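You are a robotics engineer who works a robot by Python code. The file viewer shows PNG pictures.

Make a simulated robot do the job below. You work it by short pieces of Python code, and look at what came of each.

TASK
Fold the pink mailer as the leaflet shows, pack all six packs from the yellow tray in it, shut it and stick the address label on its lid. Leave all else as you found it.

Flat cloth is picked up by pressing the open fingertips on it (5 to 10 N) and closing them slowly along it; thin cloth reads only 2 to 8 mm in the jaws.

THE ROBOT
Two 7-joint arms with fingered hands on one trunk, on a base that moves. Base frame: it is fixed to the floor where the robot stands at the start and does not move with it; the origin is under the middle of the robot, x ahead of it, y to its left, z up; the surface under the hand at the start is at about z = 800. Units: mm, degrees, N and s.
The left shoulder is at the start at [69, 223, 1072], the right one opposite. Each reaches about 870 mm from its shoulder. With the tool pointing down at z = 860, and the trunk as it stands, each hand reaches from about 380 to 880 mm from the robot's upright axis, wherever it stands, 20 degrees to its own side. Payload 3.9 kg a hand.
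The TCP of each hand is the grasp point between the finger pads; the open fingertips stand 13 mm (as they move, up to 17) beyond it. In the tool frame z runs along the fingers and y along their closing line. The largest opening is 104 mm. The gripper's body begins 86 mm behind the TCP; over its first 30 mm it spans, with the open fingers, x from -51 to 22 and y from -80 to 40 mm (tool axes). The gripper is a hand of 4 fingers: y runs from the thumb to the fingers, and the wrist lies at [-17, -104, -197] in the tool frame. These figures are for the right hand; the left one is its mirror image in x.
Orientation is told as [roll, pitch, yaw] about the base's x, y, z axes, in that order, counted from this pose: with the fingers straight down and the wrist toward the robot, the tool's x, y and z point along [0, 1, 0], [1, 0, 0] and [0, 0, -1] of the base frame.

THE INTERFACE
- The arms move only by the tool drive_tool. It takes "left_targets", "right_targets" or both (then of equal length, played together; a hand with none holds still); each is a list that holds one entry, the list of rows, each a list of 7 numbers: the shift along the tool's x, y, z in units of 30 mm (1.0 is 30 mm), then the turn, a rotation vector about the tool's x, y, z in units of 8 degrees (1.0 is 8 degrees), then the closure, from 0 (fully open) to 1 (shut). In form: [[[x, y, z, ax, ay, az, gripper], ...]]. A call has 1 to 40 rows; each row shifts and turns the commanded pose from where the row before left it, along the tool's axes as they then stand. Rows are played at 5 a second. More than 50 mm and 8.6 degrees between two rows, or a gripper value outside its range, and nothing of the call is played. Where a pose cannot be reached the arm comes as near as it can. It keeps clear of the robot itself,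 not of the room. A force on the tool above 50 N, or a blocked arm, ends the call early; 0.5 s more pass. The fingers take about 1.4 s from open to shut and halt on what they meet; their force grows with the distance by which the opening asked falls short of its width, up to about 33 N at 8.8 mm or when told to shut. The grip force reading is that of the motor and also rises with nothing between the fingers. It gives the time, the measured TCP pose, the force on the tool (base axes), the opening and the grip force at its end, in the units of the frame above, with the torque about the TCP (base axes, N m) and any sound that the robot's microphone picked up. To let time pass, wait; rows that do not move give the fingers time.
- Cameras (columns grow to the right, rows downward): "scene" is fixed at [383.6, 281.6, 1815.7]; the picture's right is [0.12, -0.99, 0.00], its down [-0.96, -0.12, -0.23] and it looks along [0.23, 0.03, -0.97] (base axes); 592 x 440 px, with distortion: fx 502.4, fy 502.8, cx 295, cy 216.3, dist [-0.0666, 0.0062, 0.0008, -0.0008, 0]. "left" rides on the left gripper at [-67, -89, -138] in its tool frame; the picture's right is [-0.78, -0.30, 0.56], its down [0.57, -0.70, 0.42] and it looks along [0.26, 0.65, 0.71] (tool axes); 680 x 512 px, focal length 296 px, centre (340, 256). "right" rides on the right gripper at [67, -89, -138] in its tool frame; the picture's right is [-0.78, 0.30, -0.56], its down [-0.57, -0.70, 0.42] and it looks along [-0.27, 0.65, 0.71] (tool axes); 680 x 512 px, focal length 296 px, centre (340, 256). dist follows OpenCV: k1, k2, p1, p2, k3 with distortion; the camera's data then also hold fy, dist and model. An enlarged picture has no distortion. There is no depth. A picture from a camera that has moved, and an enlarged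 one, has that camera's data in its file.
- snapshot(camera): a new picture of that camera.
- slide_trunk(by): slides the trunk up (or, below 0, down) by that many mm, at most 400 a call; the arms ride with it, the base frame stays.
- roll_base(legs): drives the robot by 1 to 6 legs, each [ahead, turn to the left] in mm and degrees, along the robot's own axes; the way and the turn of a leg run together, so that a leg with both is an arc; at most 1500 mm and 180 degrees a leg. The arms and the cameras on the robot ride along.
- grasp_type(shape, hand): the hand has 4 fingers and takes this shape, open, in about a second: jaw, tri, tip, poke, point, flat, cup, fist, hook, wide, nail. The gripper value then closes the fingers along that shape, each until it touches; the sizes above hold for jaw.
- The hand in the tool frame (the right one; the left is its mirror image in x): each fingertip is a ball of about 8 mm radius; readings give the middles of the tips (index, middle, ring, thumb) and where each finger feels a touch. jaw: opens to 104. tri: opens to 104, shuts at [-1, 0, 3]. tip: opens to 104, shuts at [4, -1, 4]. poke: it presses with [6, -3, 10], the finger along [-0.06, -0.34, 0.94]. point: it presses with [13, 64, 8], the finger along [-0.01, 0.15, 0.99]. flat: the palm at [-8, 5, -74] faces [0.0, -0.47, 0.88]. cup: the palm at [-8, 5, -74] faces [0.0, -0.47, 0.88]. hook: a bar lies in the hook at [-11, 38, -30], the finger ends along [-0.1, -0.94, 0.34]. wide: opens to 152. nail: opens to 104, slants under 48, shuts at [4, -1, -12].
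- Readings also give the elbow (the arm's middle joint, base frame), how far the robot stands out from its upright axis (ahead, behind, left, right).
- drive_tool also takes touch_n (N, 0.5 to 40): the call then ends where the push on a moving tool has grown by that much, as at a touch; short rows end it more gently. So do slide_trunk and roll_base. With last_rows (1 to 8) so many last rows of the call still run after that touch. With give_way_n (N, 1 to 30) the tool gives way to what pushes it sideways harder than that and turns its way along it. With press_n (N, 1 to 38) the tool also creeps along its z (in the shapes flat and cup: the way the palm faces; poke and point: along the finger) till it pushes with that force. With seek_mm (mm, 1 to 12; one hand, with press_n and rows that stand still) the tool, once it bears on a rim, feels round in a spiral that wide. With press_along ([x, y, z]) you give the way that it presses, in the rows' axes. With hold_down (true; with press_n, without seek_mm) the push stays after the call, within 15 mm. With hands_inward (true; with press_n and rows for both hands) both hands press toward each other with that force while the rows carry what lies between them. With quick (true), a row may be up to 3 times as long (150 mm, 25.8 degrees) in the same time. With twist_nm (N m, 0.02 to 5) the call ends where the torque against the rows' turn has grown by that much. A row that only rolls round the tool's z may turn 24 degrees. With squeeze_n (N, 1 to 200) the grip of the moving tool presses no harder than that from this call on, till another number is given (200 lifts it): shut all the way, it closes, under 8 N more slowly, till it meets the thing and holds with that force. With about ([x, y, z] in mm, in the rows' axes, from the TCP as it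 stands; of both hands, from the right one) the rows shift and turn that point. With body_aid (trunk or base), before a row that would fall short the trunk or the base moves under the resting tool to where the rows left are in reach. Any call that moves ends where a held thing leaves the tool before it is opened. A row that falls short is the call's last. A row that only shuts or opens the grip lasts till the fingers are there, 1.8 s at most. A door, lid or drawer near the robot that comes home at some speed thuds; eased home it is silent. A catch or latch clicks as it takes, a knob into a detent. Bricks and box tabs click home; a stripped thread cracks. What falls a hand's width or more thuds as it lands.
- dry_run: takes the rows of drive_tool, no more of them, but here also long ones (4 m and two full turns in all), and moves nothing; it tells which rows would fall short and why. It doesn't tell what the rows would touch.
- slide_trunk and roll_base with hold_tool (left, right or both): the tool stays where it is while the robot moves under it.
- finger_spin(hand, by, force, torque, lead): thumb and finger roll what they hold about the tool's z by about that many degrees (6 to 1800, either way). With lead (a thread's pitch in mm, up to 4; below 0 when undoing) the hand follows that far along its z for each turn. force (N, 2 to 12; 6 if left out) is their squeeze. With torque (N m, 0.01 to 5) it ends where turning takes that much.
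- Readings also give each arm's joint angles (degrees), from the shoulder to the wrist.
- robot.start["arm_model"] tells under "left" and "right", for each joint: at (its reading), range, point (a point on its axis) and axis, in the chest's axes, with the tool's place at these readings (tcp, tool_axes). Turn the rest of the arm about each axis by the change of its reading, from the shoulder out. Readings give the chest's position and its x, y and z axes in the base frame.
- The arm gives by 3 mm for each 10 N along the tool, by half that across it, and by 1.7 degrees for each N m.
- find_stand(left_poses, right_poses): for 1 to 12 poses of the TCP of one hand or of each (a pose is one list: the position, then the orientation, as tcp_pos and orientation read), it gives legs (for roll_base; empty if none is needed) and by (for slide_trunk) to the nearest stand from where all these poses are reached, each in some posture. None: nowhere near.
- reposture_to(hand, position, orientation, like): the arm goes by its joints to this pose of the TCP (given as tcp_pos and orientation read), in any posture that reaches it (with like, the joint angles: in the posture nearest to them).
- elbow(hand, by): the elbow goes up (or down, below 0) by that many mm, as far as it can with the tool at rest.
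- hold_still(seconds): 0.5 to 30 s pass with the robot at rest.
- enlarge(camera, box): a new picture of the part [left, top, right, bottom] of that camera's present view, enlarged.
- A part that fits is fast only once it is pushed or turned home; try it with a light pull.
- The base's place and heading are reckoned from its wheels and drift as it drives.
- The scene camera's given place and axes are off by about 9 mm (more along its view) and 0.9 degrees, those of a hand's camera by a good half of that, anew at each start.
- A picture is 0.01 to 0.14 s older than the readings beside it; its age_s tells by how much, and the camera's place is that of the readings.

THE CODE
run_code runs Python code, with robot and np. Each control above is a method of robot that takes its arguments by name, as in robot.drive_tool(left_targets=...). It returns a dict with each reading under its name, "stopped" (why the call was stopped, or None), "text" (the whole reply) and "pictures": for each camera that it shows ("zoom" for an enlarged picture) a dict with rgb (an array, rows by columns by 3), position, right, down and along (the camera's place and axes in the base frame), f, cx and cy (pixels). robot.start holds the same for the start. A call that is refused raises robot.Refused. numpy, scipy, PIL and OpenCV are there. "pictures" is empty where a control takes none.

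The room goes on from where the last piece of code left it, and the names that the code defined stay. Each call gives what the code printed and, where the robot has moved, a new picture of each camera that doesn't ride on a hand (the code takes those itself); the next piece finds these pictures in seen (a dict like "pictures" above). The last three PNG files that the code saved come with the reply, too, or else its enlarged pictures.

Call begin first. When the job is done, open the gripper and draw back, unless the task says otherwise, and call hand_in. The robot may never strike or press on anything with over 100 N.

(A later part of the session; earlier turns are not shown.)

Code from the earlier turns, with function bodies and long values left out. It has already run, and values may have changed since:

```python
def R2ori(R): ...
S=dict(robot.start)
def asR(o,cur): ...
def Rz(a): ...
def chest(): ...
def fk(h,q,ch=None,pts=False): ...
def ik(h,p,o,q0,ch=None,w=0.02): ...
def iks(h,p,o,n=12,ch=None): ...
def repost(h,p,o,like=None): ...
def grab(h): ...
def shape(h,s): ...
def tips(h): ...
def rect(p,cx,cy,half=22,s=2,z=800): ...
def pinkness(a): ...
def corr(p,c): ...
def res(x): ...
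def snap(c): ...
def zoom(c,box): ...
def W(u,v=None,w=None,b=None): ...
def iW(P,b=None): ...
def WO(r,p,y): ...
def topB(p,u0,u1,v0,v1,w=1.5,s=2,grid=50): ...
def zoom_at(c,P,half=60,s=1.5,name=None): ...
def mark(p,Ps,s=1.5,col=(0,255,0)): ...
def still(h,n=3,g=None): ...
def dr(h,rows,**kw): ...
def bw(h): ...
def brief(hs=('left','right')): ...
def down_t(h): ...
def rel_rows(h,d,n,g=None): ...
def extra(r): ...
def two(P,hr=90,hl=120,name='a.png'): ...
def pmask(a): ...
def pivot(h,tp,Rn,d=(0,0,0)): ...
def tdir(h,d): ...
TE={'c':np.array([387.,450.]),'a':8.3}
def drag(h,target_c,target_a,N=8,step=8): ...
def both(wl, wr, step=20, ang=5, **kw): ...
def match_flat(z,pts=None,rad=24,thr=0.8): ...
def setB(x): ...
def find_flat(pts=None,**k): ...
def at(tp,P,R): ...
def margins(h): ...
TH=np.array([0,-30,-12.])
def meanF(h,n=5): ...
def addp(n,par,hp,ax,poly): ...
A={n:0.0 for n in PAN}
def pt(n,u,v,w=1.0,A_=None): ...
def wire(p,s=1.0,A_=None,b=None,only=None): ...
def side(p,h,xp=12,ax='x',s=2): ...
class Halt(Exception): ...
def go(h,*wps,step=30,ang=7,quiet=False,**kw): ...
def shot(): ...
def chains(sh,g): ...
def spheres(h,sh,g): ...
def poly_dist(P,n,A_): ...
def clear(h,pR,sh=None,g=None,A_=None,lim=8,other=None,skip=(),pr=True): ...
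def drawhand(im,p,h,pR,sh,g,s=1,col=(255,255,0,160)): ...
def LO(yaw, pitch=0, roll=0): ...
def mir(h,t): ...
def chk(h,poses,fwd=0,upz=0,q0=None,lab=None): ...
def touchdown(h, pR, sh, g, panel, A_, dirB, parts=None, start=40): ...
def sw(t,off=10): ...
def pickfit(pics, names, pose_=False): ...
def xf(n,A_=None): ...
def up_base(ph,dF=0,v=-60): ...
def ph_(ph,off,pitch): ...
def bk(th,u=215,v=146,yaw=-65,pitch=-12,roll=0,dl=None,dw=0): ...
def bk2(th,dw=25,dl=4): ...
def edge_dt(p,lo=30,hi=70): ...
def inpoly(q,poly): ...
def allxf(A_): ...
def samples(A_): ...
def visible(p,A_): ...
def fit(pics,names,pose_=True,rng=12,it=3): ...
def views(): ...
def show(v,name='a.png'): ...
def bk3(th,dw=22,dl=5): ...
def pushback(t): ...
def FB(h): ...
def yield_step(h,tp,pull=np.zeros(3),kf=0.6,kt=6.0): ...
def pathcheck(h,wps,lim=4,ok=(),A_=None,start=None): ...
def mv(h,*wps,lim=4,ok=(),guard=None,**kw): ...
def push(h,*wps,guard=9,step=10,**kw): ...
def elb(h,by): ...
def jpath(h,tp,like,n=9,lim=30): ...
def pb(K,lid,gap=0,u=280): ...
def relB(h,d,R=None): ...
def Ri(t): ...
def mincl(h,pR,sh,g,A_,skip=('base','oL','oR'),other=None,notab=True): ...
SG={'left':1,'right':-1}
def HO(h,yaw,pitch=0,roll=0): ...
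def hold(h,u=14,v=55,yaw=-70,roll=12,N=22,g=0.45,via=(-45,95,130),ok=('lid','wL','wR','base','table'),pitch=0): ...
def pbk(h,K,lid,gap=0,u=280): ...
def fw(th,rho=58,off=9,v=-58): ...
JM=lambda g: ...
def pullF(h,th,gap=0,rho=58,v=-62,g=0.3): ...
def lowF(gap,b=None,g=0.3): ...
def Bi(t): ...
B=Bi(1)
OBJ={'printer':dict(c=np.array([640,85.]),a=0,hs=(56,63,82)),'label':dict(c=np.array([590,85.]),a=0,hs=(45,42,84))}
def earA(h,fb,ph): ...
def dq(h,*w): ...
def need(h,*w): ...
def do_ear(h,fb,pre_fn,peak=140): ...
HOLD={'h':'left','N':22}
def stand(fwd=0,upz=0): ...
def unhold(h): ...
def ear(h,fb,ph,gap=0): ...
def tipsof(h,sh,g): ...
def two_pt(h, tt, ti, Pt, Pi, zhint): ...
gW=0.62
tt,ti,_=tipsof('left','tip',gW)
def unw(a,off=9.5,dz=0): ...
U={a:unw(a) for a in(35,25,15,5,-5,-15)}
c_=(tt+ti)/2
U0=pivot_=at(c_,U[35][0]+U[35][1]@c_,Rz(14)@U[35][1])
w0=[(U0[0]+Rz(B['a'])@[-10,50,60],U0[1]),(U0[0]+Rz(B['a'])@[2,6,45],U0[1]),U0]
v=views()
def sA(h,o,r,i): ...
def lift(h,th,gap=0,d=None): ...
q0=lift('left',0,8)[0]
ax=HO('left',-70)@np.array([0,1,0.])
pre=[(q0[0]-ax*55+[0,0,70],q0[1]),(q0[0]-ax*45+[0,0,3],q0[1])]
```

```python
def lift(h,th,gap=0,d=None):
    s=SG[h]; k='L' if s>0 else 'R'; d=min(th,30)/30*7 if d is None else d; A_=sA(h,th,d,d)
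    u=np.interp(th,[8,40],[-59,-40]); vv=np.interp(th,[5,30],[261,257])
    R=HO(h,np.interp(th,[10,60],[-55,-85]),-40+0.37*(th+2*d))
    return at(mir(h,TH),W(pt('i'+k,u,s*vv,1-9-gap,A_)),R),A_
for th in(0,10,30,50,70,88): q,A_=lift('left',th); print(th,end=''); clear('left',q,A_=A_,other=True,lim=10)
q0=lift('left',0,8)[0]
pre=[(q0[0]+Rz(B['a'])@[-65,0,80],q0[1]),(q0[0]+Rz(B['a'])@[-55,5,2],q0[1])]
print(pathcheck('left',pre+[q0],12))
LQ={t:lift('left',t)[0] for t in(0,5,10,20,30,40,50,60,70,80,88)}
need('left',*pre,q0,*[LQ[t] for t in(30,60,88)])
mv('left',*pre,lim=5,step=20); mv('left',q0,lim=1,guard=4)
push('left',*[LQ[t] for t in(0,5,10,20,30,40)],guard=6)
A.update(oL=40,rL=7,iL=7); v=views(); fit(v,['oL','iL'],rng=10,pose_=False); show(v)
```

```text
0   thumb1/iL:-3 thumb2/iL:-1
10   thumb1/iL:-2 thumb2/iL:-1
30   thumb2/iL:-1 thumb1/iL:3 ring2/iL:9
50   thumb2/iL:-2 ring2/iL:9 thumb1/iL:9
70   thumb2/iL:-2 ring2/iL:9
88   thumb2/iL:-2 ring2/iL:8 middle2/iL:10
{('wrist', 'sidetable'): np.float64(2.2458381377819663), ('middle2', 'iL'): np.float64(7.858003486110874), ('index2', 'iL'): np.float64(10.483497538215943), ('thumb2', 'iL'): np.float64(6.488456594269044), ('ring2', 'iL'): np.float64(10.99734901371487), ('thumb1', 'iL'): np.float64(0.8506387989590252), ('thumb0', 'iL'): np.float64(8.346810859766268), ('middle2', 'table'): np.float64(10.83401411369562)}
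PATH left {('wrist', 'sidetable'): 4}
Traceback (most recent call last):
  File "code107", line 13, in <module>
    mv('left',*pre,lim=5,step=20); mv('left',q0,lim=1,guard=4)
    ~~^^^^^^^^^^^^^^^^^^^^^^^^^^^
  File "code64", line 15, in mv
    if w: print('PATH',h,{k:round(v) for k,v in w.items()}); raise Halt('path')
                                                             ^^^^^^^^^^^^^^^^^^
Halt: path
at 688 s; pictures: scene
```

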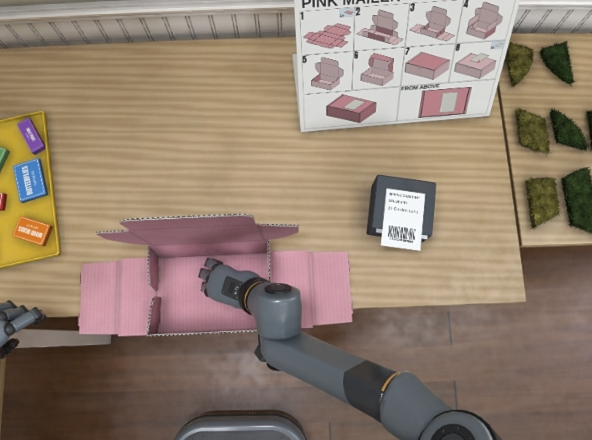

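```python
def lift(h,th,gap=0,d=None):
    s=SG[h]; k='L' if s>0 else 'R'; d=min(th,30)/30*7 if d is None else d; A_=sA(h,th,d,d)
    u=np.interp(th,[8,40],[-60,-42]); vv=np.interp(th,[5,30],[261,257])
    R=HO(h,np.interp(th,[5,45],[-35,-85]),-40+0.37*(th+2*d))
    return at(mir(h,TH),W(pt('i'+k,u,s*vv,1-9-gap,A_)),R),A_
for th in(0,10,20,30,50): q,A_=lift('left',th); print(th,end=''); clear('left',q,A_=A_,other=True,lim=15)
q0=lift('left',0,9)[0]
pre=[(q0[0]+Rz(B['a'])@[-55,10,80],q0[1]),(q0[0]+Rz(B['a'])@[-45,8,2],q0[1])]
print({k:round(d) for k,d in pathcheck('left',pre+[q0],15).items()})
LQ={t:lift('left',t)[0] for t in(0,5,10,20,30,40,50,60,70,80,88)}
need('left',*pre,q0,*[LQ[t] for t in(30,60,88)])
mv('left',*pre,lim=5,step=20); print(S['left_elbow']); mv('left',q0,lim=1,guard=4)
push('left',*[LQ[t] for t in(0,5,10,20,30,40)],guard=6)
A.update(oL=40,rL=7,iL=7); v=views(); fit(v,['oL','iL'],rng=10,pose_=False); show(v)
```

```text
0   thumb2/iL:-1 thumb1/iL:-0 thumb2/table:14
10   thumb1/iL:-2 thumb2/iL:-1 thumb0/iL:13 middle2/iL:14
20   thumb1/iL:-1 thumb2/iL:-1 thumb0/iL:10 ring2/iL:12 middle2/iL:13 ring1/iL:14
30   thumb2/iL:-1 thumb1/iL:3 ring2/iL:9 thumb0/iL:12 ring1/iL:12 middle2/iL:14
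50   thumb2/iL:-2 thumb1/iL:10 ring2/iL:11 middle2/iL:15
{('index2', 'iL'): 9, ('middle1', 'iL'): 11, ('middle2', 'iL'): 7, ('thumb2', 'iL'): 7, ('index2', 'table'): 11, ('ring2', 'iL'): 13, ('thumb1', 'iL'): 4, ('middle2', 'table'): 10, ('ring2', 'table'): 12, ('ring1', 'iL'): 15, ('thumb0', 'iL'): 10, ('middle1', 'table'): 13, ('thumb2', 'table'): 14}
left B [-82.67 249.57  -1.9 ] [ -0.6  -40.   -35.01] F [-0.25 -0.26  0.2 ] w 43.6 gf 0.2
[-191.8, 754.5, 1010.6]
left B [-33.72 243.45  -6.9 ] [ -0.1  -40.   -34.81] F [ 0.72  0.69 -0.8 ] w 43.6 gf 0.1
left B [-37.2  189.51  94.1 ] [  0.3  -20.2  -78.51] F [-0.74  1.03 -1.5 ] w 43.0 gf 0.1
{'oL': 38.7, 'iL': 9.1} [429.5 440.1] 9.21 med px 0.88
at 699 s; pictures: scene, a.png
```

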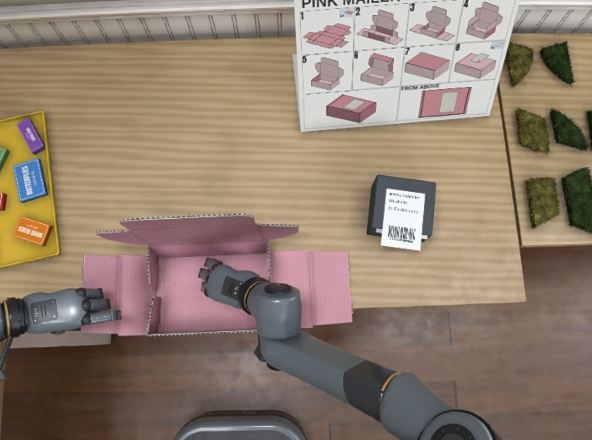

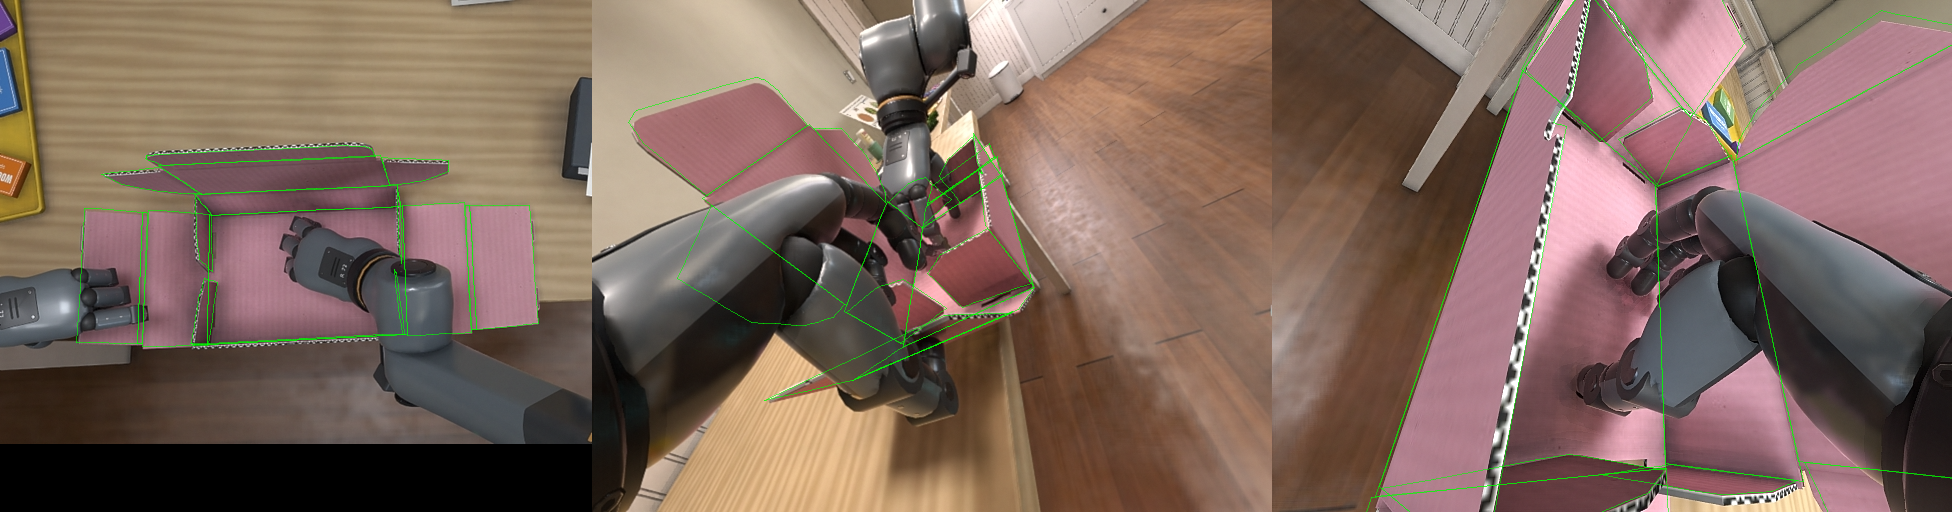

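```python
push('left',*[LQ[t] for t in(50,60,70,80,88)],guard=6)
A.update(oL=88,rL=7,iL=7); v=views(); fit(v,['oL','iL','K','eKL','eFL'],rng=8,pose_=False); show(v,'b.png')
go('left',LQ[80],LQ[70],LQ[60],LQ[50],step=12)
go('left',relB('left',[0,28,32]),step=10)
A.update(oL=55,rL=1,iL=1); mv('left',relB('left',[-10,30,40]),lim=2)
v=views(); fit(v,['oL','iL','K'],rng=12,pose_=False); show(v)
```

```text
left B [-40.15  84.43 129.9 ] [  0.2   -2.   -85.21] F [ 1.18  1.02 -0.6 ] w 42.8 gf 0.1
{'oL': 86.3, 'iL': 13.4, 'K': 81.2, 'eKL': 96.4, 'eFL': 101.7} [429.5 440.1] 9.21 med px 0.74
left B [-38.9  172.77 108.8 ] [  0.   -16.5  -84.81] F [ 0.54  0.22 -0.5 ] w 43.5 gf 0.1
left B [-39.03 199.43 141.1 ] [ -0.3  -16.2  -84.81] F [-0.67  0.21 -0.1 ] w 43.5 gf 0.0
left B [-48.91 231.63 181.  ] [ -0.3  -16.2  -84.81] F [-0.58  0.19 -1.1 ] w 43.5 gf 0.1
{'oL': 53.0, 'iL': 1.2, 'K': 81.2} [429.5 440.1] 9.21 med px 0.88
at 709 s; pictures: scene, b.png, a.png
```

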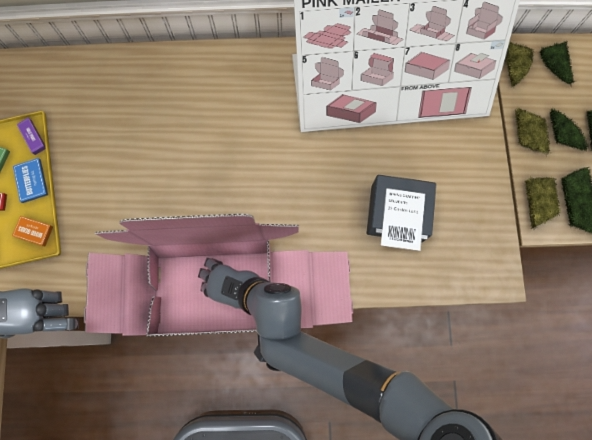

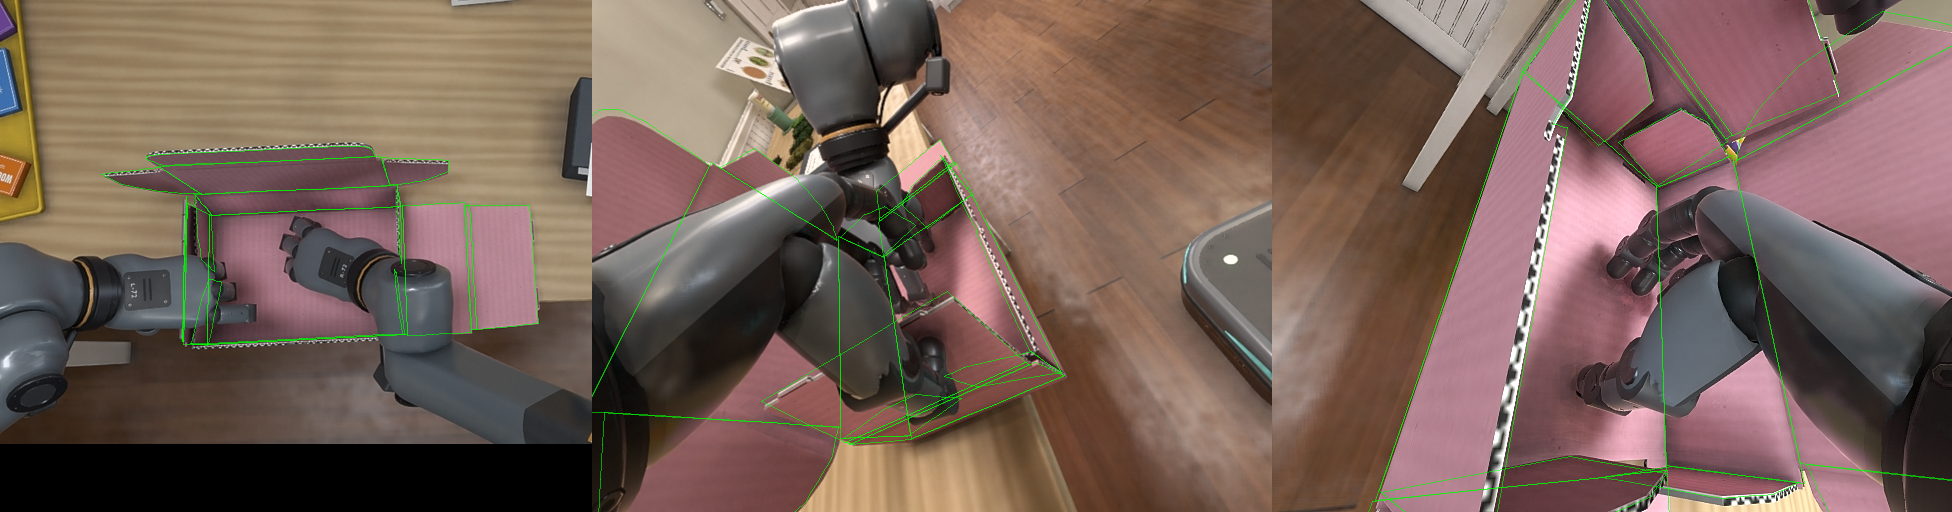

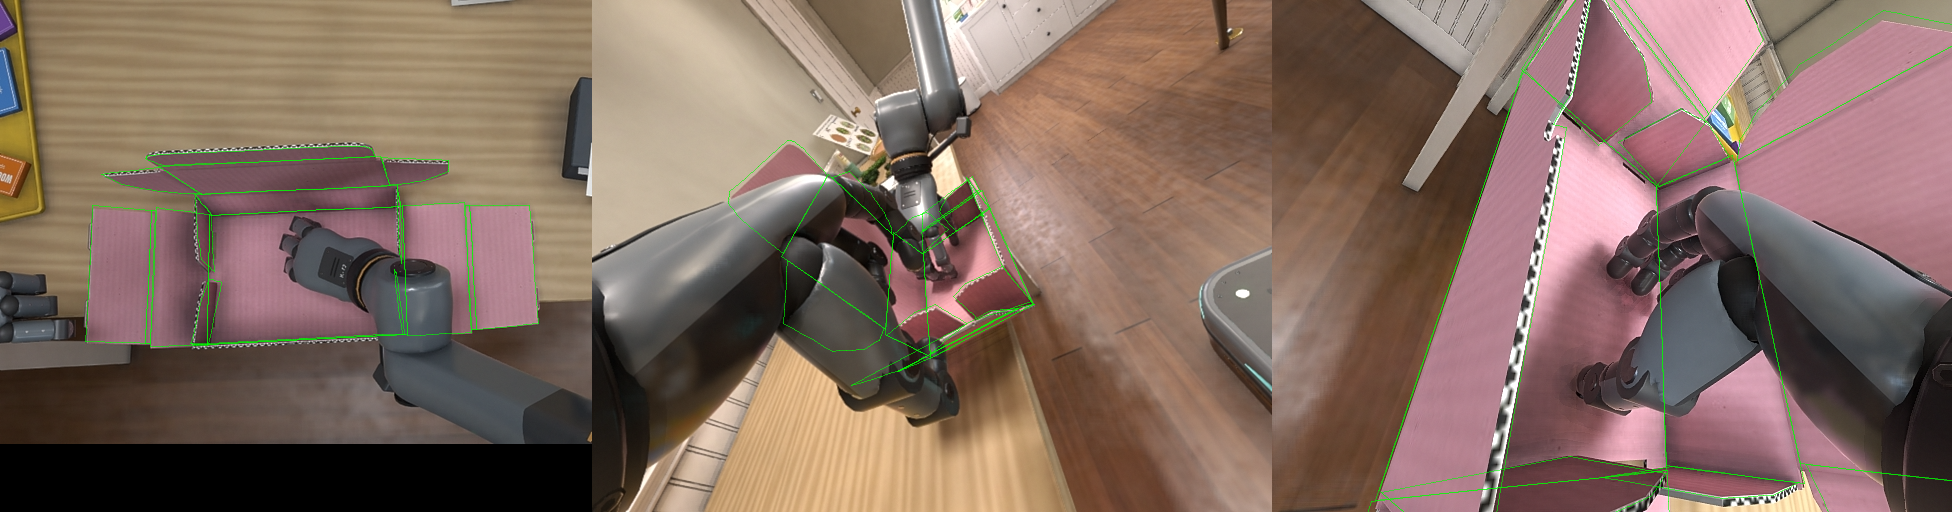

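```python
shape('left','jaw')
unhold('right')
mv('right',(W(-70,-230,150),HO('right',-50,-10,0)),lim=6)
v=views(); fit(v,['F','K','oL'],rng=4)
mv('left',(W(-50,150,185),HO('left',-70,0,10),0.45),lim=6)
hold('left',u=10,v=42,via=(-30,55,125)); HOLD['h']='left'
shape('right','nail'); dr('right',still('right',6,0.58))
v=views(); fit(v,['F','K','oL','eKR','eFR'],rng=4); print(iW(W(-71,-260,0),TE))
for th in(0,10,20,30,50,88): q,A_=lift('right',th); print(th,end=''); clear('right',q,A_=A_,other=True,lim=10)
```

```text
left jaw [[-12.3, 56.8, 2.9], [10.8, 52.9, 3.9], [33.9, 54.2, 1.5], [-0.6, -57.8, 2.2]] 90.9
right B [ -67.57 -228.31  151.2 ] [-0.3  -9.7  49.99] F [-0.1   0.62 -0.4 ] w 57.3 gf 0.1
{'F': 87.8, 'K': 81.2, 'oL': 53.0} [429.8 439.6] 9.36 med px 0.85
left B [-52.2  150.38 186.5 ] [ 10.    -0.2  -70.36] F [-0.98 -1.05 -0.2 ] w 56.0 gf 0.0
hold path {}
left B [10.11 38.96 17.  ] [ 12.3   -1.7  -70.06] F [-2.92  6.26 22.1 ] w 56.5 gf 0.1
[[14.0, 3.0, 12.0], [34.0, 9.0, 17.0], [53.0, 16.0, 24.0], [-2.0, 75.0, 12.0]]
right nail [[12.0, 57.6, 1.9], [-11.1, -3.3, -40.8], [-29.8, -7.0, -51.3], [0.6, -59.6, 0.8]] 96.5
{'F': 86.5, 'K': 81.1, 'oL': 52.6, 'eKR': 90.2, 'eFR': 95.3} [429.  439.7] 9.27 med px 0.63
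[ -26.49 -277.4     0.  ]
0   thumb2/iR:-1 thumb1/iR:-0 thumb2/table:6
10   thumb1/iR:-2 thumb2/iR:-1
20   thumb1/iR:-1 thumb2/iR:-1 thumb0/iR:10
30   thumb2/iR:-1 thumb1/iR:3 ring2/iR:9
50   thumb2/iR:-2 thumb1/iR:10
88   thumb2/iR:-2 ring2/iR:8 middle2/iR:10
at 735 s; pictures: scene, 780_zoom.png, 789_zoom.png
```

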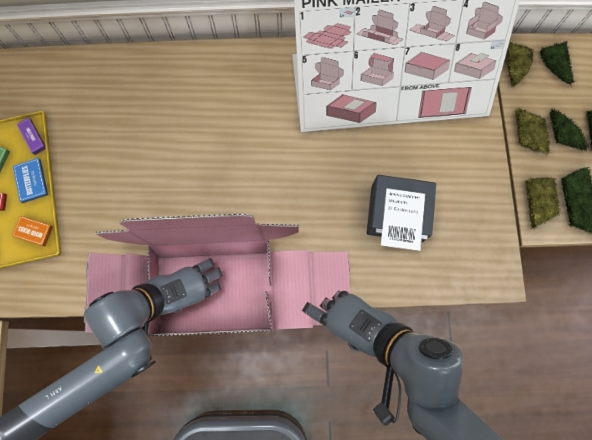

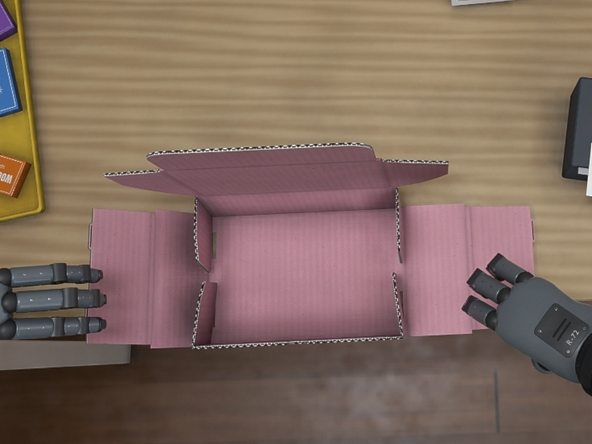

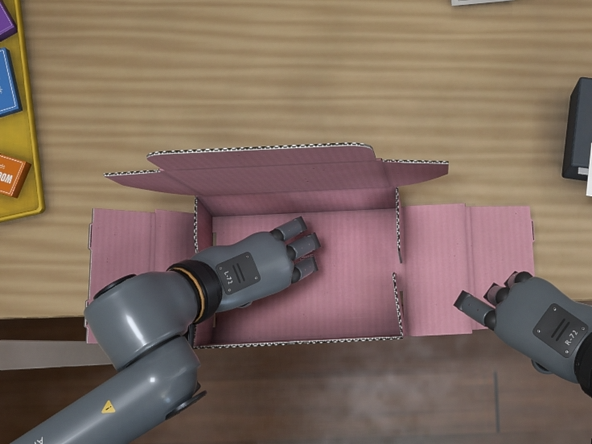

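```python
sh_=Rz(B['a'])@np.array([-2.,0,0])
q0=lift('right',0,9)[0]; q0=(q0[0]+sh_,q0[1])
pre=[(q0[0]+Rz(B['a'])@[-55,-10,80],q0[1]),(q0[0]+Rz(B['a'])@[-45,-8,2],q0[1])]
LQ={t:lift('right',t)[0] for t in(0,5,10,20,30,40,50,60,70,80,88)}; LQ[0]=(LQ[0][0]+sh_,LQ[0][1])
need('right',*pre,q0,*[LQ[t] for t in(30,60,88)])
mv('right',*pre,lim=5,step=20); mv('right',q0,lim=1,guard=4)
push('right',*[LQ[t] for t in(0,5,10,20,30,40)],guard=6)
A.update(oR=39,rR=7,iR=8); v=views(); fit(v,['oR','iR'],rng=10,pose_=False)
if abs(A['oR']-39)>8: show(v); raise Halt('state')
push('right',*[LQ[t] for t in(50,60,70,80,88)],guard=6)
A.update(oR=87,rR=7,iR=12); v=views(); fit(v,['oR','iR','K','eKR','eFR'],rng=8,pose_=False); show(v,'b.png')
go('right',LQ[80],LQ[70],LQ[60],LQ[50],step=12)
go('right',relB('right',[0,-28,32]),step=10)
A.update(oR=54,rR=1,iR=1); mv('right',relB('right',[-10,-30,40]),lim=2)
v=views(); fit(v,['oR','iR','K','eKR','eFR'],rng=10,pose_=False); show(v)
```

```text
right B [ -83.5  -251.97   -5.8 ] [  0.4  -40.1   34.73] F [-0.36  0.26 -0.7 ] w 42.9 gf 0.1
right B [ -35.92 -242.31   -6.4 ] [ -0.2  -39.9   35.23] F [-0.67 -0.4   0.8 ] w 42.9 gf 0.2
right B [ -36.25 -190.98   94.8 ] [ -0.1  -20.    78.93] F [-1.15  0.39 -0.6 ] w 43.4 gf 0.1
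{'oR': 39.0, 'iR': 8.6} [429.  439.7] 9.27 med px 0.69
right B [-39.1  -86.15 131.7 ] [ 0.   -2.5  84.63] F [ 0.64  0.2  -0.1 ] w 43.0 gf 0.0
{'oR': 85.8, 'iR': 10.9, 'K': 81.1, 'eKR': 93.2, 'eFR': 108.9} [429.  439.7] 9.27 med px 0.79
right B [ -39.97 -170.92  106.5 ] [  0.   -16.2   85.33] F [-0.53  0.49  0.6 ] w 44.2 gf 0.1
right B [ -39.63 -198.64  139.6 ] [  0.   -16.2   85.33] F [ 0.99 -0.16  0.  ] w 44.2 gf 0.0
right B [ -50.   -229.88  177.4 ] [ -0.1  -16.2   85.33] F [-0.04  1.02  0.5 ] w 44.2 gf 0.1
{'oR': 52.2, 'iR': 3.2, 'K': 81.1, 'eKR': 91.8, 'eFR': 99.3} [429.  439.7] 9.27 med px 0.76
at 755 s; pictures: scene, b.png, a.png
```

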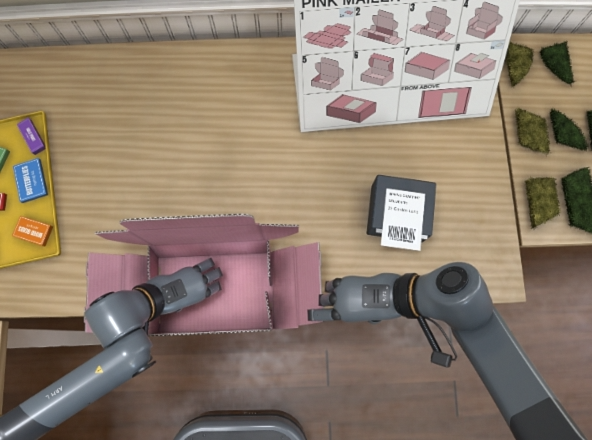

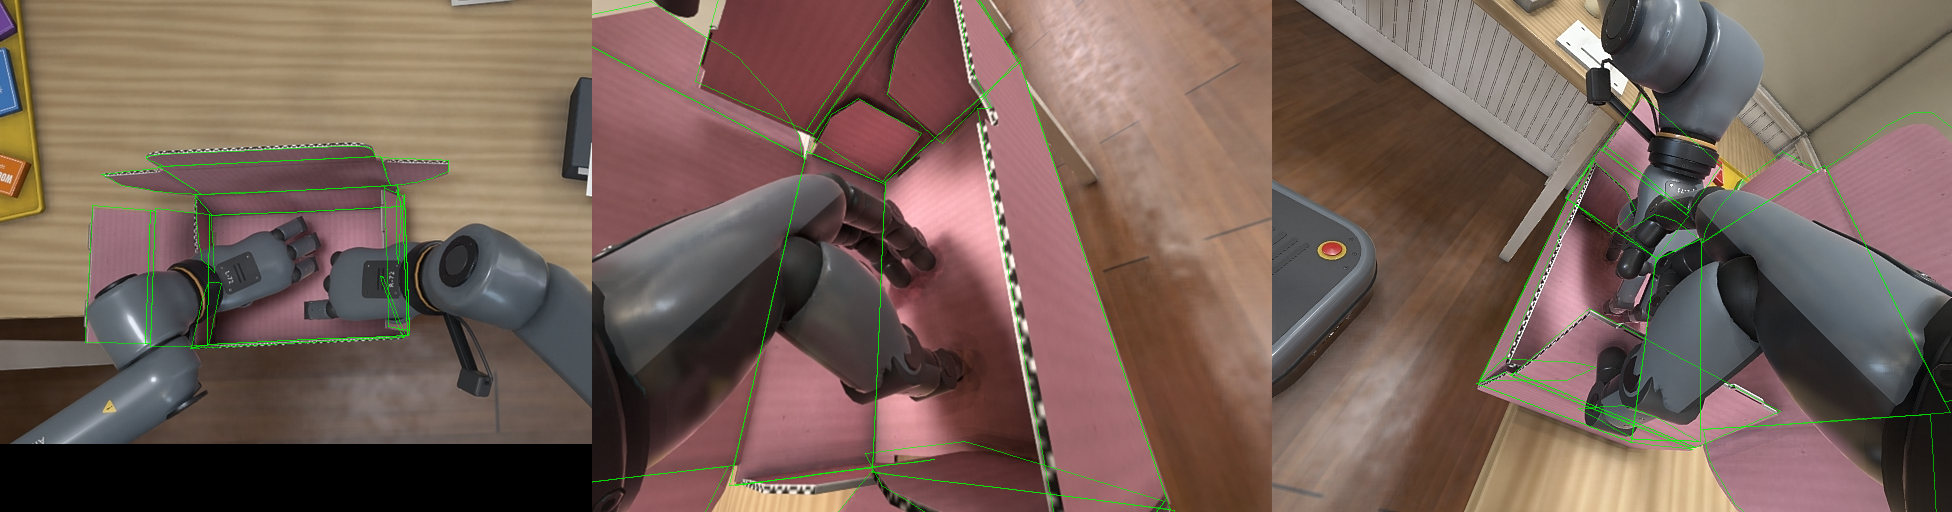

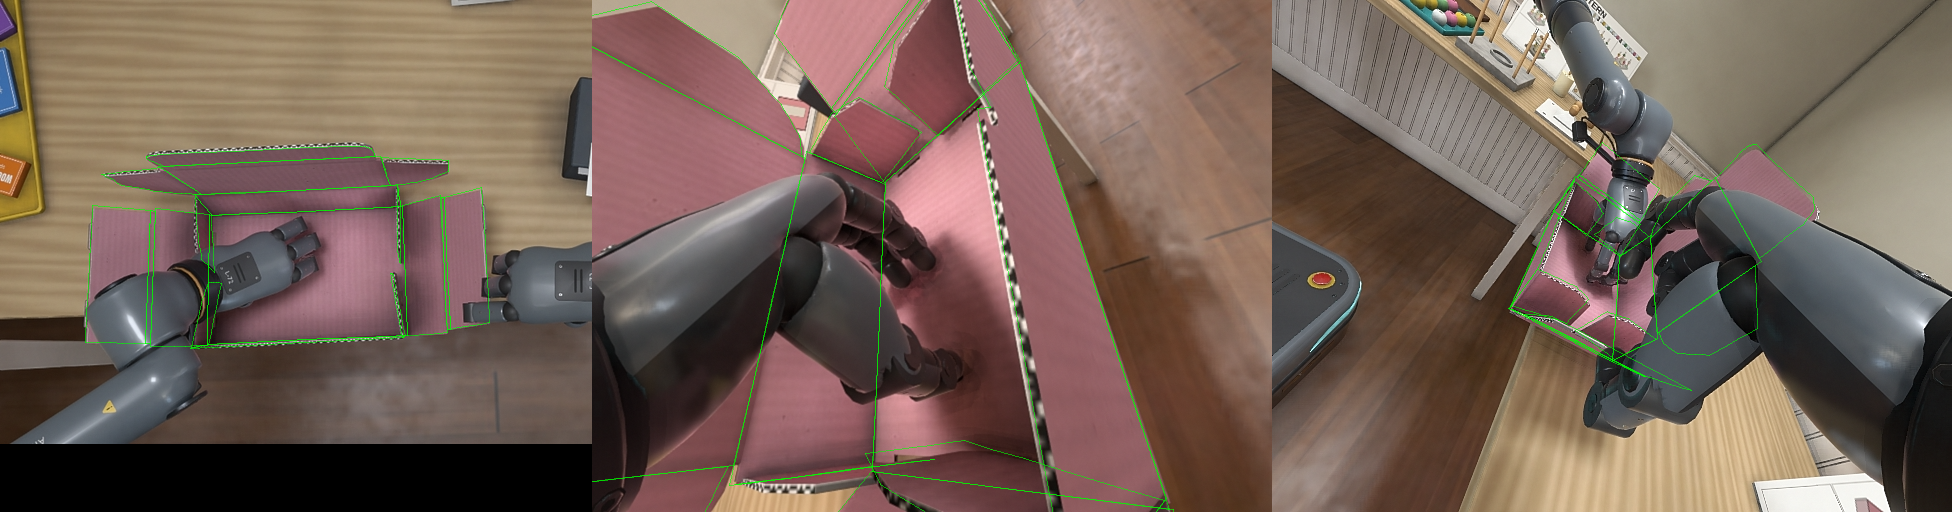

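```python
def rollA(h,psi):
    if psi<=101: d=np.interp(psi,[54,101],[1,7]); return sA(h,psi-2*d,d,d)
    o=np.interp(psi,[101,200,270],[87,88,90]); return sA(h,o,(psi-o)/2,(psi-o)/2)
def roll(h,psi,gap=0):
    s=SG[h]; k='L' if s>0 else 'R'; A_=rollA(h,psi); n='i'+k; nn=xf(n,A_)[0][:,2]
    rho=np.interp(psi,[55,100,225,270],[60,56,55,50])
    Pm=pt(n,0,s*(199.5+rho),1-10,A_)
    if psi<165:
        g=0.33; R=HO(h,-90,np.interp(psi,[54,90,135,165],[-48,-50,-44,-34]))
        pR=touchdown(h,at(tipsof(h,'jaw',g)[2],W(Pm),R),'jaw',g,n,A_,nn,['index','middle','ring'],25)
        return (pR[0]-Rz(B['a'])@nn*gap,pR[1],g)
    Pt=pt('o'+k,-11,s*(117.5+np.interp(psi,[165,200,230,270],[56,48,38,30])),1-11,A_)
    d=np.hypot(*(Pm-Pt)[1:]); g=float(np.clip((120-d)/103,0,1)); tt_,_,tm=tipsof(h,'jaw',g)
    pitch=-np.degrees(np.arctan2(Pm[2]-Pt[2],abs(Pm[1]-Pt[1])))-np.degrees(np.arctan2(tm[2]-tt_[2],tm[1]-tt_[1]))
    R=HO(h,-90,pitch); p,R=at(tm,W(Pm),R); return (p,R,g)
for psi in(54,70,90,110,135,160,170,185,200,220,240,255,270):
    q=roll('right',psi); print(psi,iW(q[0]).round(),R2ori(Rz(-B['a'])@q[1]).round(),round(q[2],2),end=''); clear('right',q[:2],'jaw',q[2],{**rollA('right',psi),'eFR':92,'eKR':90},other=True,lim=5)
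```

```text
54 [ -11. -242.   79.] [  0. -48.  90.] 0.33   middle2/iR:-0 index2/iR:1 ring2/iR:1 middle1/iR:3 index1/iR:4
70 [ -11. -213.   97.] [  0. -49.  90.] 0.33   middle2/iR:-1 index2/iR:0 ring2/iR:1
90 [ -11. -172.  108.] [  0. -50.  90.] 0.33   middle2/iR:-0 index2/iR:1 ring2/iR:3
110 [ -11. -141.  110.] [ -0. -47.  90.] 0.33   middle2/iR:-0 index2/iR:0 ring2/iR:3
135 [ -11. -119.  101.] [  0. -44.  90.] 0.33   middle2/iR:-0 index2/iR:0 ring2/iR:3
160 [ -11. -105.   88.] [  0. -36.  90.] 0.33   middle2/iR:-0 index2/iR:0 ring2/iR:4
170 [-11. -99.  81.] [ -0. -36.  90.] 0.38   middle2/iR:1 index2/iR:1 thumb2/oR:2 ring2/iR:5
185 [-11. -97.  72.] [  0. -27.  90.] 0.41   middle2/iR:1 index2/iR:1 thumb2/oR:2 ring2/iR:4
200 [-11. -96.  63.] [  0. -19.  90.] 0.45   middle2/iR:1 index2/iR:1 thumb2/oR:2 ring2/iR:4
220 [-11. -98.  50.] [  0. -10.  90.] 0.54   index2/iR:1 middle2/iR:1 thumb2/oR:2 ring2/iR:4
240 [ -11. -103.   40.] [ 0. -2. 90.] 0.66   index2/iR:1 middle2/iR:1 thumb2/oR:2 ring2/iR:3 thumb1/oR:5
255 [ -11. -108.   36.] [ 0.  3. 90.] 0.78   index2/iR:1 middle2/iR:1 thumb2/oR:2 ring2/iR:2 thumb1/oR:4
270 [ -11. -114.   32.] [ 0.  6. 90.] 0.9   index2/iR:1 middle2/iR:1 ring2/iR:1 thumb2/oR:2 index2/eFR:2 middle2/eFR:4 thumb1/oR:5 ring2/eKR:5
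at 755 s; pictures: none, as the robot has not moved
```

```python
def start_roll(h):
    s=SG[h]
    if S[h+'_shape']!='jaw': shape(h,'jaw')
    RQ={p:roll(h,p) for p in(54,62,70,80,90,100,110,122,135,148,160,172,185,200,210,220,230,240,248,255,262,270)}
    q0=roll(h,54,14); pre=[(q0[0]+Rz(B['a'])@[-5,40*s,90],q0[1],0.33),(q0[0]+Rz(B['a'])@[0,25*s,15],q0[1],0.33)]
    need(h,*pre,q0,*[RQ[p] for p in(90,135,185,230,270)])
    mv(h,*pre,lim=5,step=20,quiet=True); mv(h,q0,lim=3,step=10,quiet=True)
    return RQ
RQ=start_roll('right')
push('right',*[RQ[p] for p in(54,62,70,80,90,100,110,122,135)],guard=8)
A.update(rollA('right',135)); v=views(); fit(v,['oR','rR','iR'],rng=10,pose_=False); show(v,'b.png')
push('right',*[RQ[p] for p in(148,160,172,185)],guard=9); print(S['right_fingertips'],S.get('right_touch'))
A.update(rollA('right',185)); v=views(); fit(v,['oR','rR','iR','K'],rng=10,pose_=False); show(v)
```

```text
right jaw [[12.2, 59.0, 2.5], [-11.1, 55.0, 4.4], [-34.7, 50.7, 1.6], [0.3, -59.3, 0.5]] 93.2
right hand would fall short: row 8 (row 8: joint 3 at its end (1 is at the shoulder); short by 26.0 mm and 0.0 degrees; another posture of the arm reaches the last pose; with body_aid the robot looks 
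Traceback (most recent call last):
  File "code113", line 10, in <module>
    RQ=start_roll('right')
  File "code113", line 7, in start_roll
    need(h,*pre,q0,*[RQ[p] for p in(90,135,185,230,270)])
    ~~~~^^^^^^^^^^^^^^^^^^^^^^^^^^^^^^^^^^^^^^^^^^^^^^^^^
  File "code93", line 8, in need
    if 'every row' not in t: print(t); raise Halt('reach')
                                       ^^^^^^^^^^^^^^^^^^^
Halt: reach
at 756 s; pictures: scene
```

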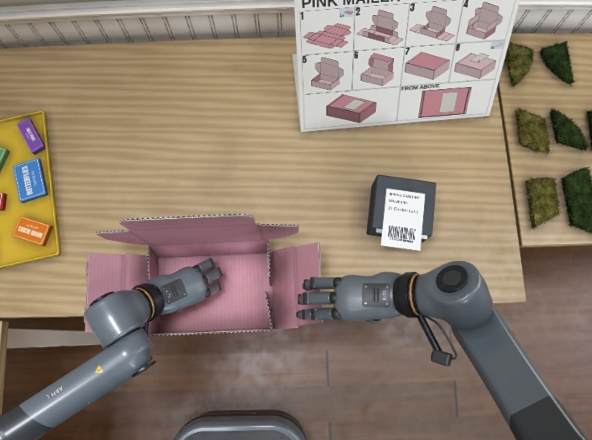

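```python
margins('right'); print(S['right_elbow'],S['chest position'])
RQ={p:roll('right',p) for p in(54,90,135,185,230,270)}; q0=roll('right',54,14)
ps=[(q0[0]+Rz(B['a'])@[0,-25,15],q0[1])]+[RQ[p][:2] for p in RQ]
chk('right',ps); print(); chk('right',ps,50,-60); print(); chk('right',ps,50,-60,[40,50,-40,70,120,-50,-90])
```

```text
right [  87.8   81.6 -124.1   89.9   -1.3   55.8   60.2] margin 22.900000000000006
[165.8, -46.4, 1313.4] [-132.4, 380.1, 1241.2]
   0 [  56   39 -147   19   60  110   41] err 8.0 margin 0 elbow [ 212   62 1110]
   1 [  54   38 -131   20   45  106   42] err 0.2 margin 9 elbow [ 213   70 1105]
   2 [ 51  51 -91  49  11  86  48] err 0.0 margin 29 elbow [ 201   20 1135]
   3 [ 43  50 -72  57 -10  74  57] err 0.0 margin 41 elbow [ 187   18 1112]
   4 [ 44  50 -68  63 -31  62  70] err 0.0 margin 53 elbow [ 190   19 1116]
   5 [ 50  50 -71  66 -54  55  89] err 0.0 margin 60 elbow [ 207   27 1136]
   6 [ 55  49 -75  67 -66  55 100] err 0.0 margin 60 elbow [ 220   37 1152]

   0 [ 40  65 -74  55  -2  93  53] err 0.0 margin 22 elbow [ 202  -36 1092]
   1 [ 38  65 -71  61  -4  87  54] err 0.0 margin 28 elbow [ 198  -37 1087]
   2 [ 36  66 -65  75  -6  76  58] err 0.0 margin 39 elbow [ 192  -41 1087]
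   3 [ 36  64 -64  82 -13  65  63] err 0.0 margin 50 elbow [ 197  -36 1083]
   4 [ 41  64 -65  85 -31  55  77] err 0.0 margin 59 elbow [ 211  -29 1095]
   5 [ 52  64 -73  87 -53  51  98] err 0.0 margin 57 elbow [ 237  -15 1123]
   6 [ 59  63 -77  87 -66  53 110] err 0.0 margin 57 elbow [ 253   -3 1140]

   0 [  22   47   -3   64  131 -102  -90] err 0.0 margin 13 elbow [ 173   -7 1014]
   1 [ 20  44  -3  71 129 -97 -88] err 0.0 margin 18 elbow [163   0 998]
   2 [ 16  38  -1  85 125 -90 -79] err 0.0 margin 25 elbow [148  18 974]
   3 [ 16  37  -7  93 118 -82 -74] err 0.0 margin 33 elbow [147  24 968]
   4 [ 21  45 -20 101 108 -72 -66] err 0.0 margin 43 elbow [166   5 996]
   5 [ 32  54 -39 107  95 -66 -52] err 0.0 margin 37 elbow [ 202   -9 1046]
   6 [ 44  59 -55 109  90 -63 -43] err 0.0 margin 35 elbow [ 230  -10 1092]
at 756 s; pictures: none, as the robot has not moved
```

```python
stand(50,-60)
v=views(); fit(v,['F','K','oR'],rng=4)
RQ=start_roll('right')
push('right',*[RQ[p] for p in(54,62,70,80,90,100,110,122,135)],guard=8)
A.update(rollA('right',135)); v=views(); fit(v,['oR','rR','iR'],rng=10,pose_=False); show(v,'b.png')
push('right',*[RQ[p] for p in(148,160,172,185)],guard=9); print(S['right_fingertips'],S.get('right_touch'))
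A.update(rollA('right',185)); v=views(); fit(v,['oR','rR','iR','K'],rng=10,pose_=False); show(v)
```

```text
[-78.8, 385.3, 7.8] 1184.8
left B [11.79 36.85 17.7 ] [ 12.3   -1.8  -70.07] F [ 1.06 -1.59 23.  ] w 54.0 gf 0.7
left [ 30.8  42.2 -54.2 113.3  40.6 -53.2  -5.8] margin 30.700000000000003
right [  95.5   95.4 -124.7  103.   -11.2   56.3   69. ] margin 22.299999999999997
{'F': 89.0, 'K': 81.0, 'oR': 51.9} [428.4 439.7] 9.24 med px 0.76
right B [ -11.49 -121.29  102.  ] [  0.4  -44.4   89.66] F [-0.19 -2.4   2.2 ] w 68.9 gf 0.0
{'oR': 89.3, 'rR': 43.9, 'iR': 0.5} [428.4 439.7] 9.24 med px 0.79
right B [ -8.62 -94.91  72.7 ] [ -0.3  -27.    90.16] F [ 0.78 -0.84  2.4 ] w 61.1 gf 0.0
[[10.5, 39.5, 4.2], [-9.7, 37.7, 4.7], [-32.5, 38.1, 1.4], [0.5, -39.8, 3.2]] [None, [-9.6, 38.1, 13.4], None, None]
{'oR': 91.8, 'rR': 69.3, 'iR': 23.7, 'K': 83.1} [428.4 439.7] 9.24 med px 0.84
at 772 s; pictures: scene, b.png, a.png
```

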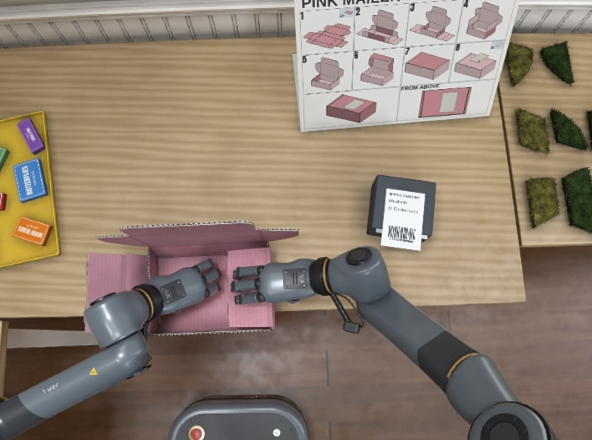

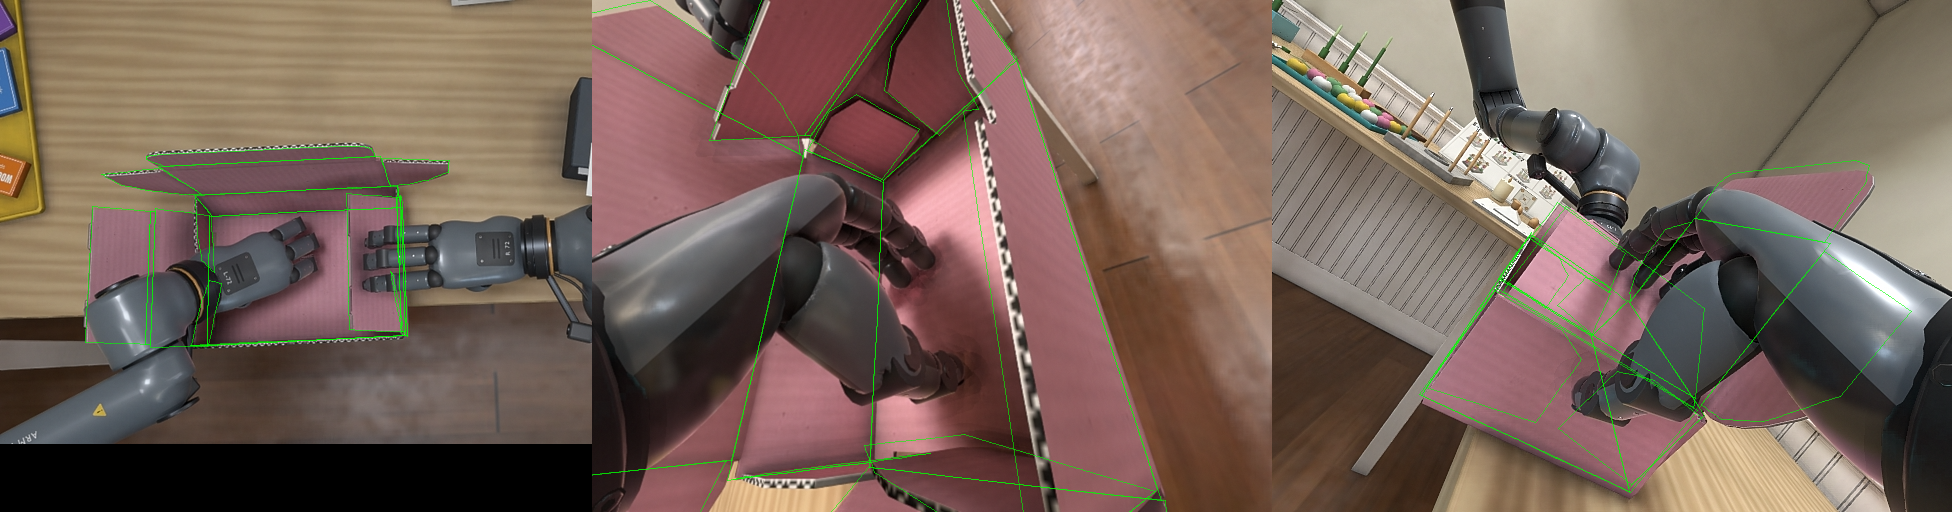

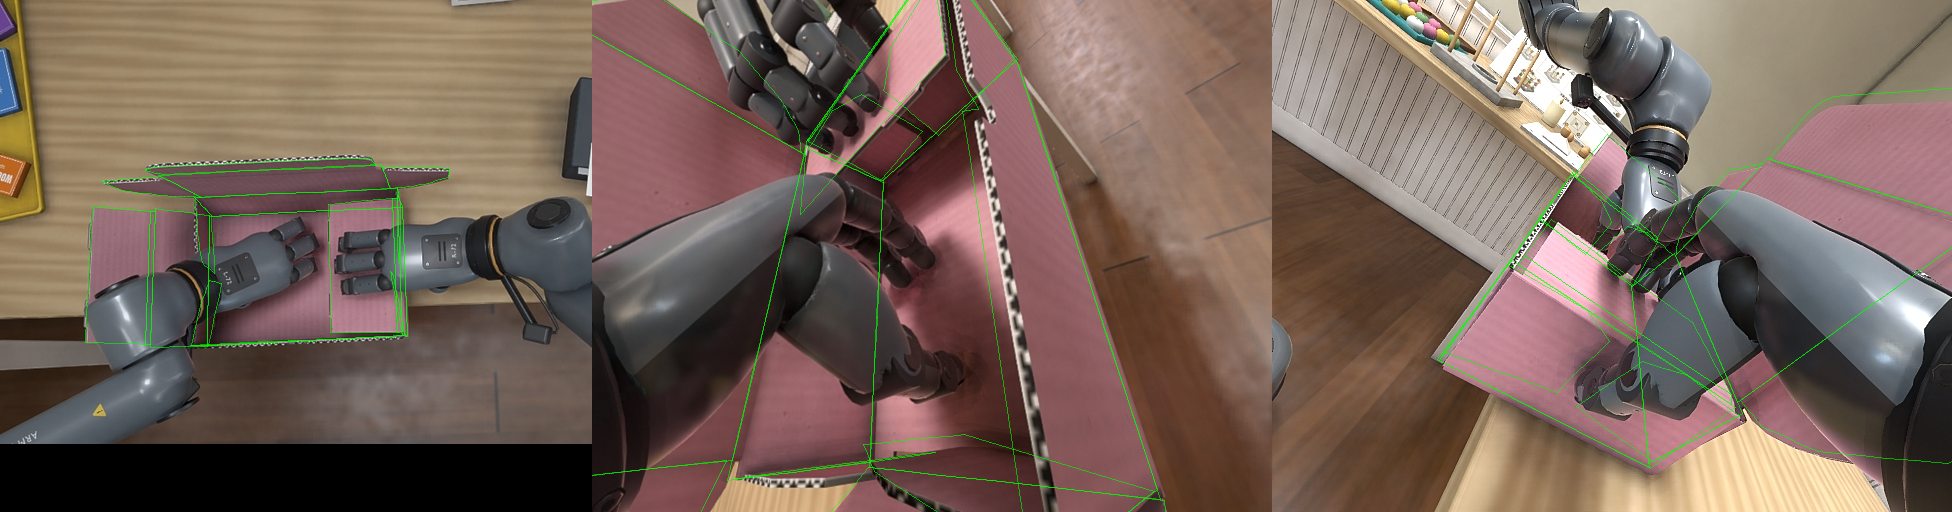

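```python
push('right',*[RQ[p] for p in(200,210,220,230)],guard=10,step=6); print(S['right_fingertips'],S.get('right_touch'))
A.update(rollA('right',230)); A.update(rR=85,iR=56); v=views(); fit(v,['oR','iR','K','F'],rng=10,pose_=False); show(v)
```

```text
right B [ -11.66 -102.42   44.  ] [ 0.1  -6.3  89.86] F [-0.75 -1.5   3.7 ] w 39.3 gf 4.5
[[9.6, 26.9, 3.8], [-10.9, 27.8, 3.3], [-32.4, 25.8, -0.4], [0.6, -26.1, 2.3]] [[8.8, 21.9, 7.1], [-11.4, 22.0, 6.9], None, [-0.3, -19.9, 3.7]]
{'oR': 95.2, 'iR': 60.1, 'K': 86.2, 'F': 87.0} [428.4 439.7] 9.24 med px 0.93
at 775 s; pictures: scene, a.png
```

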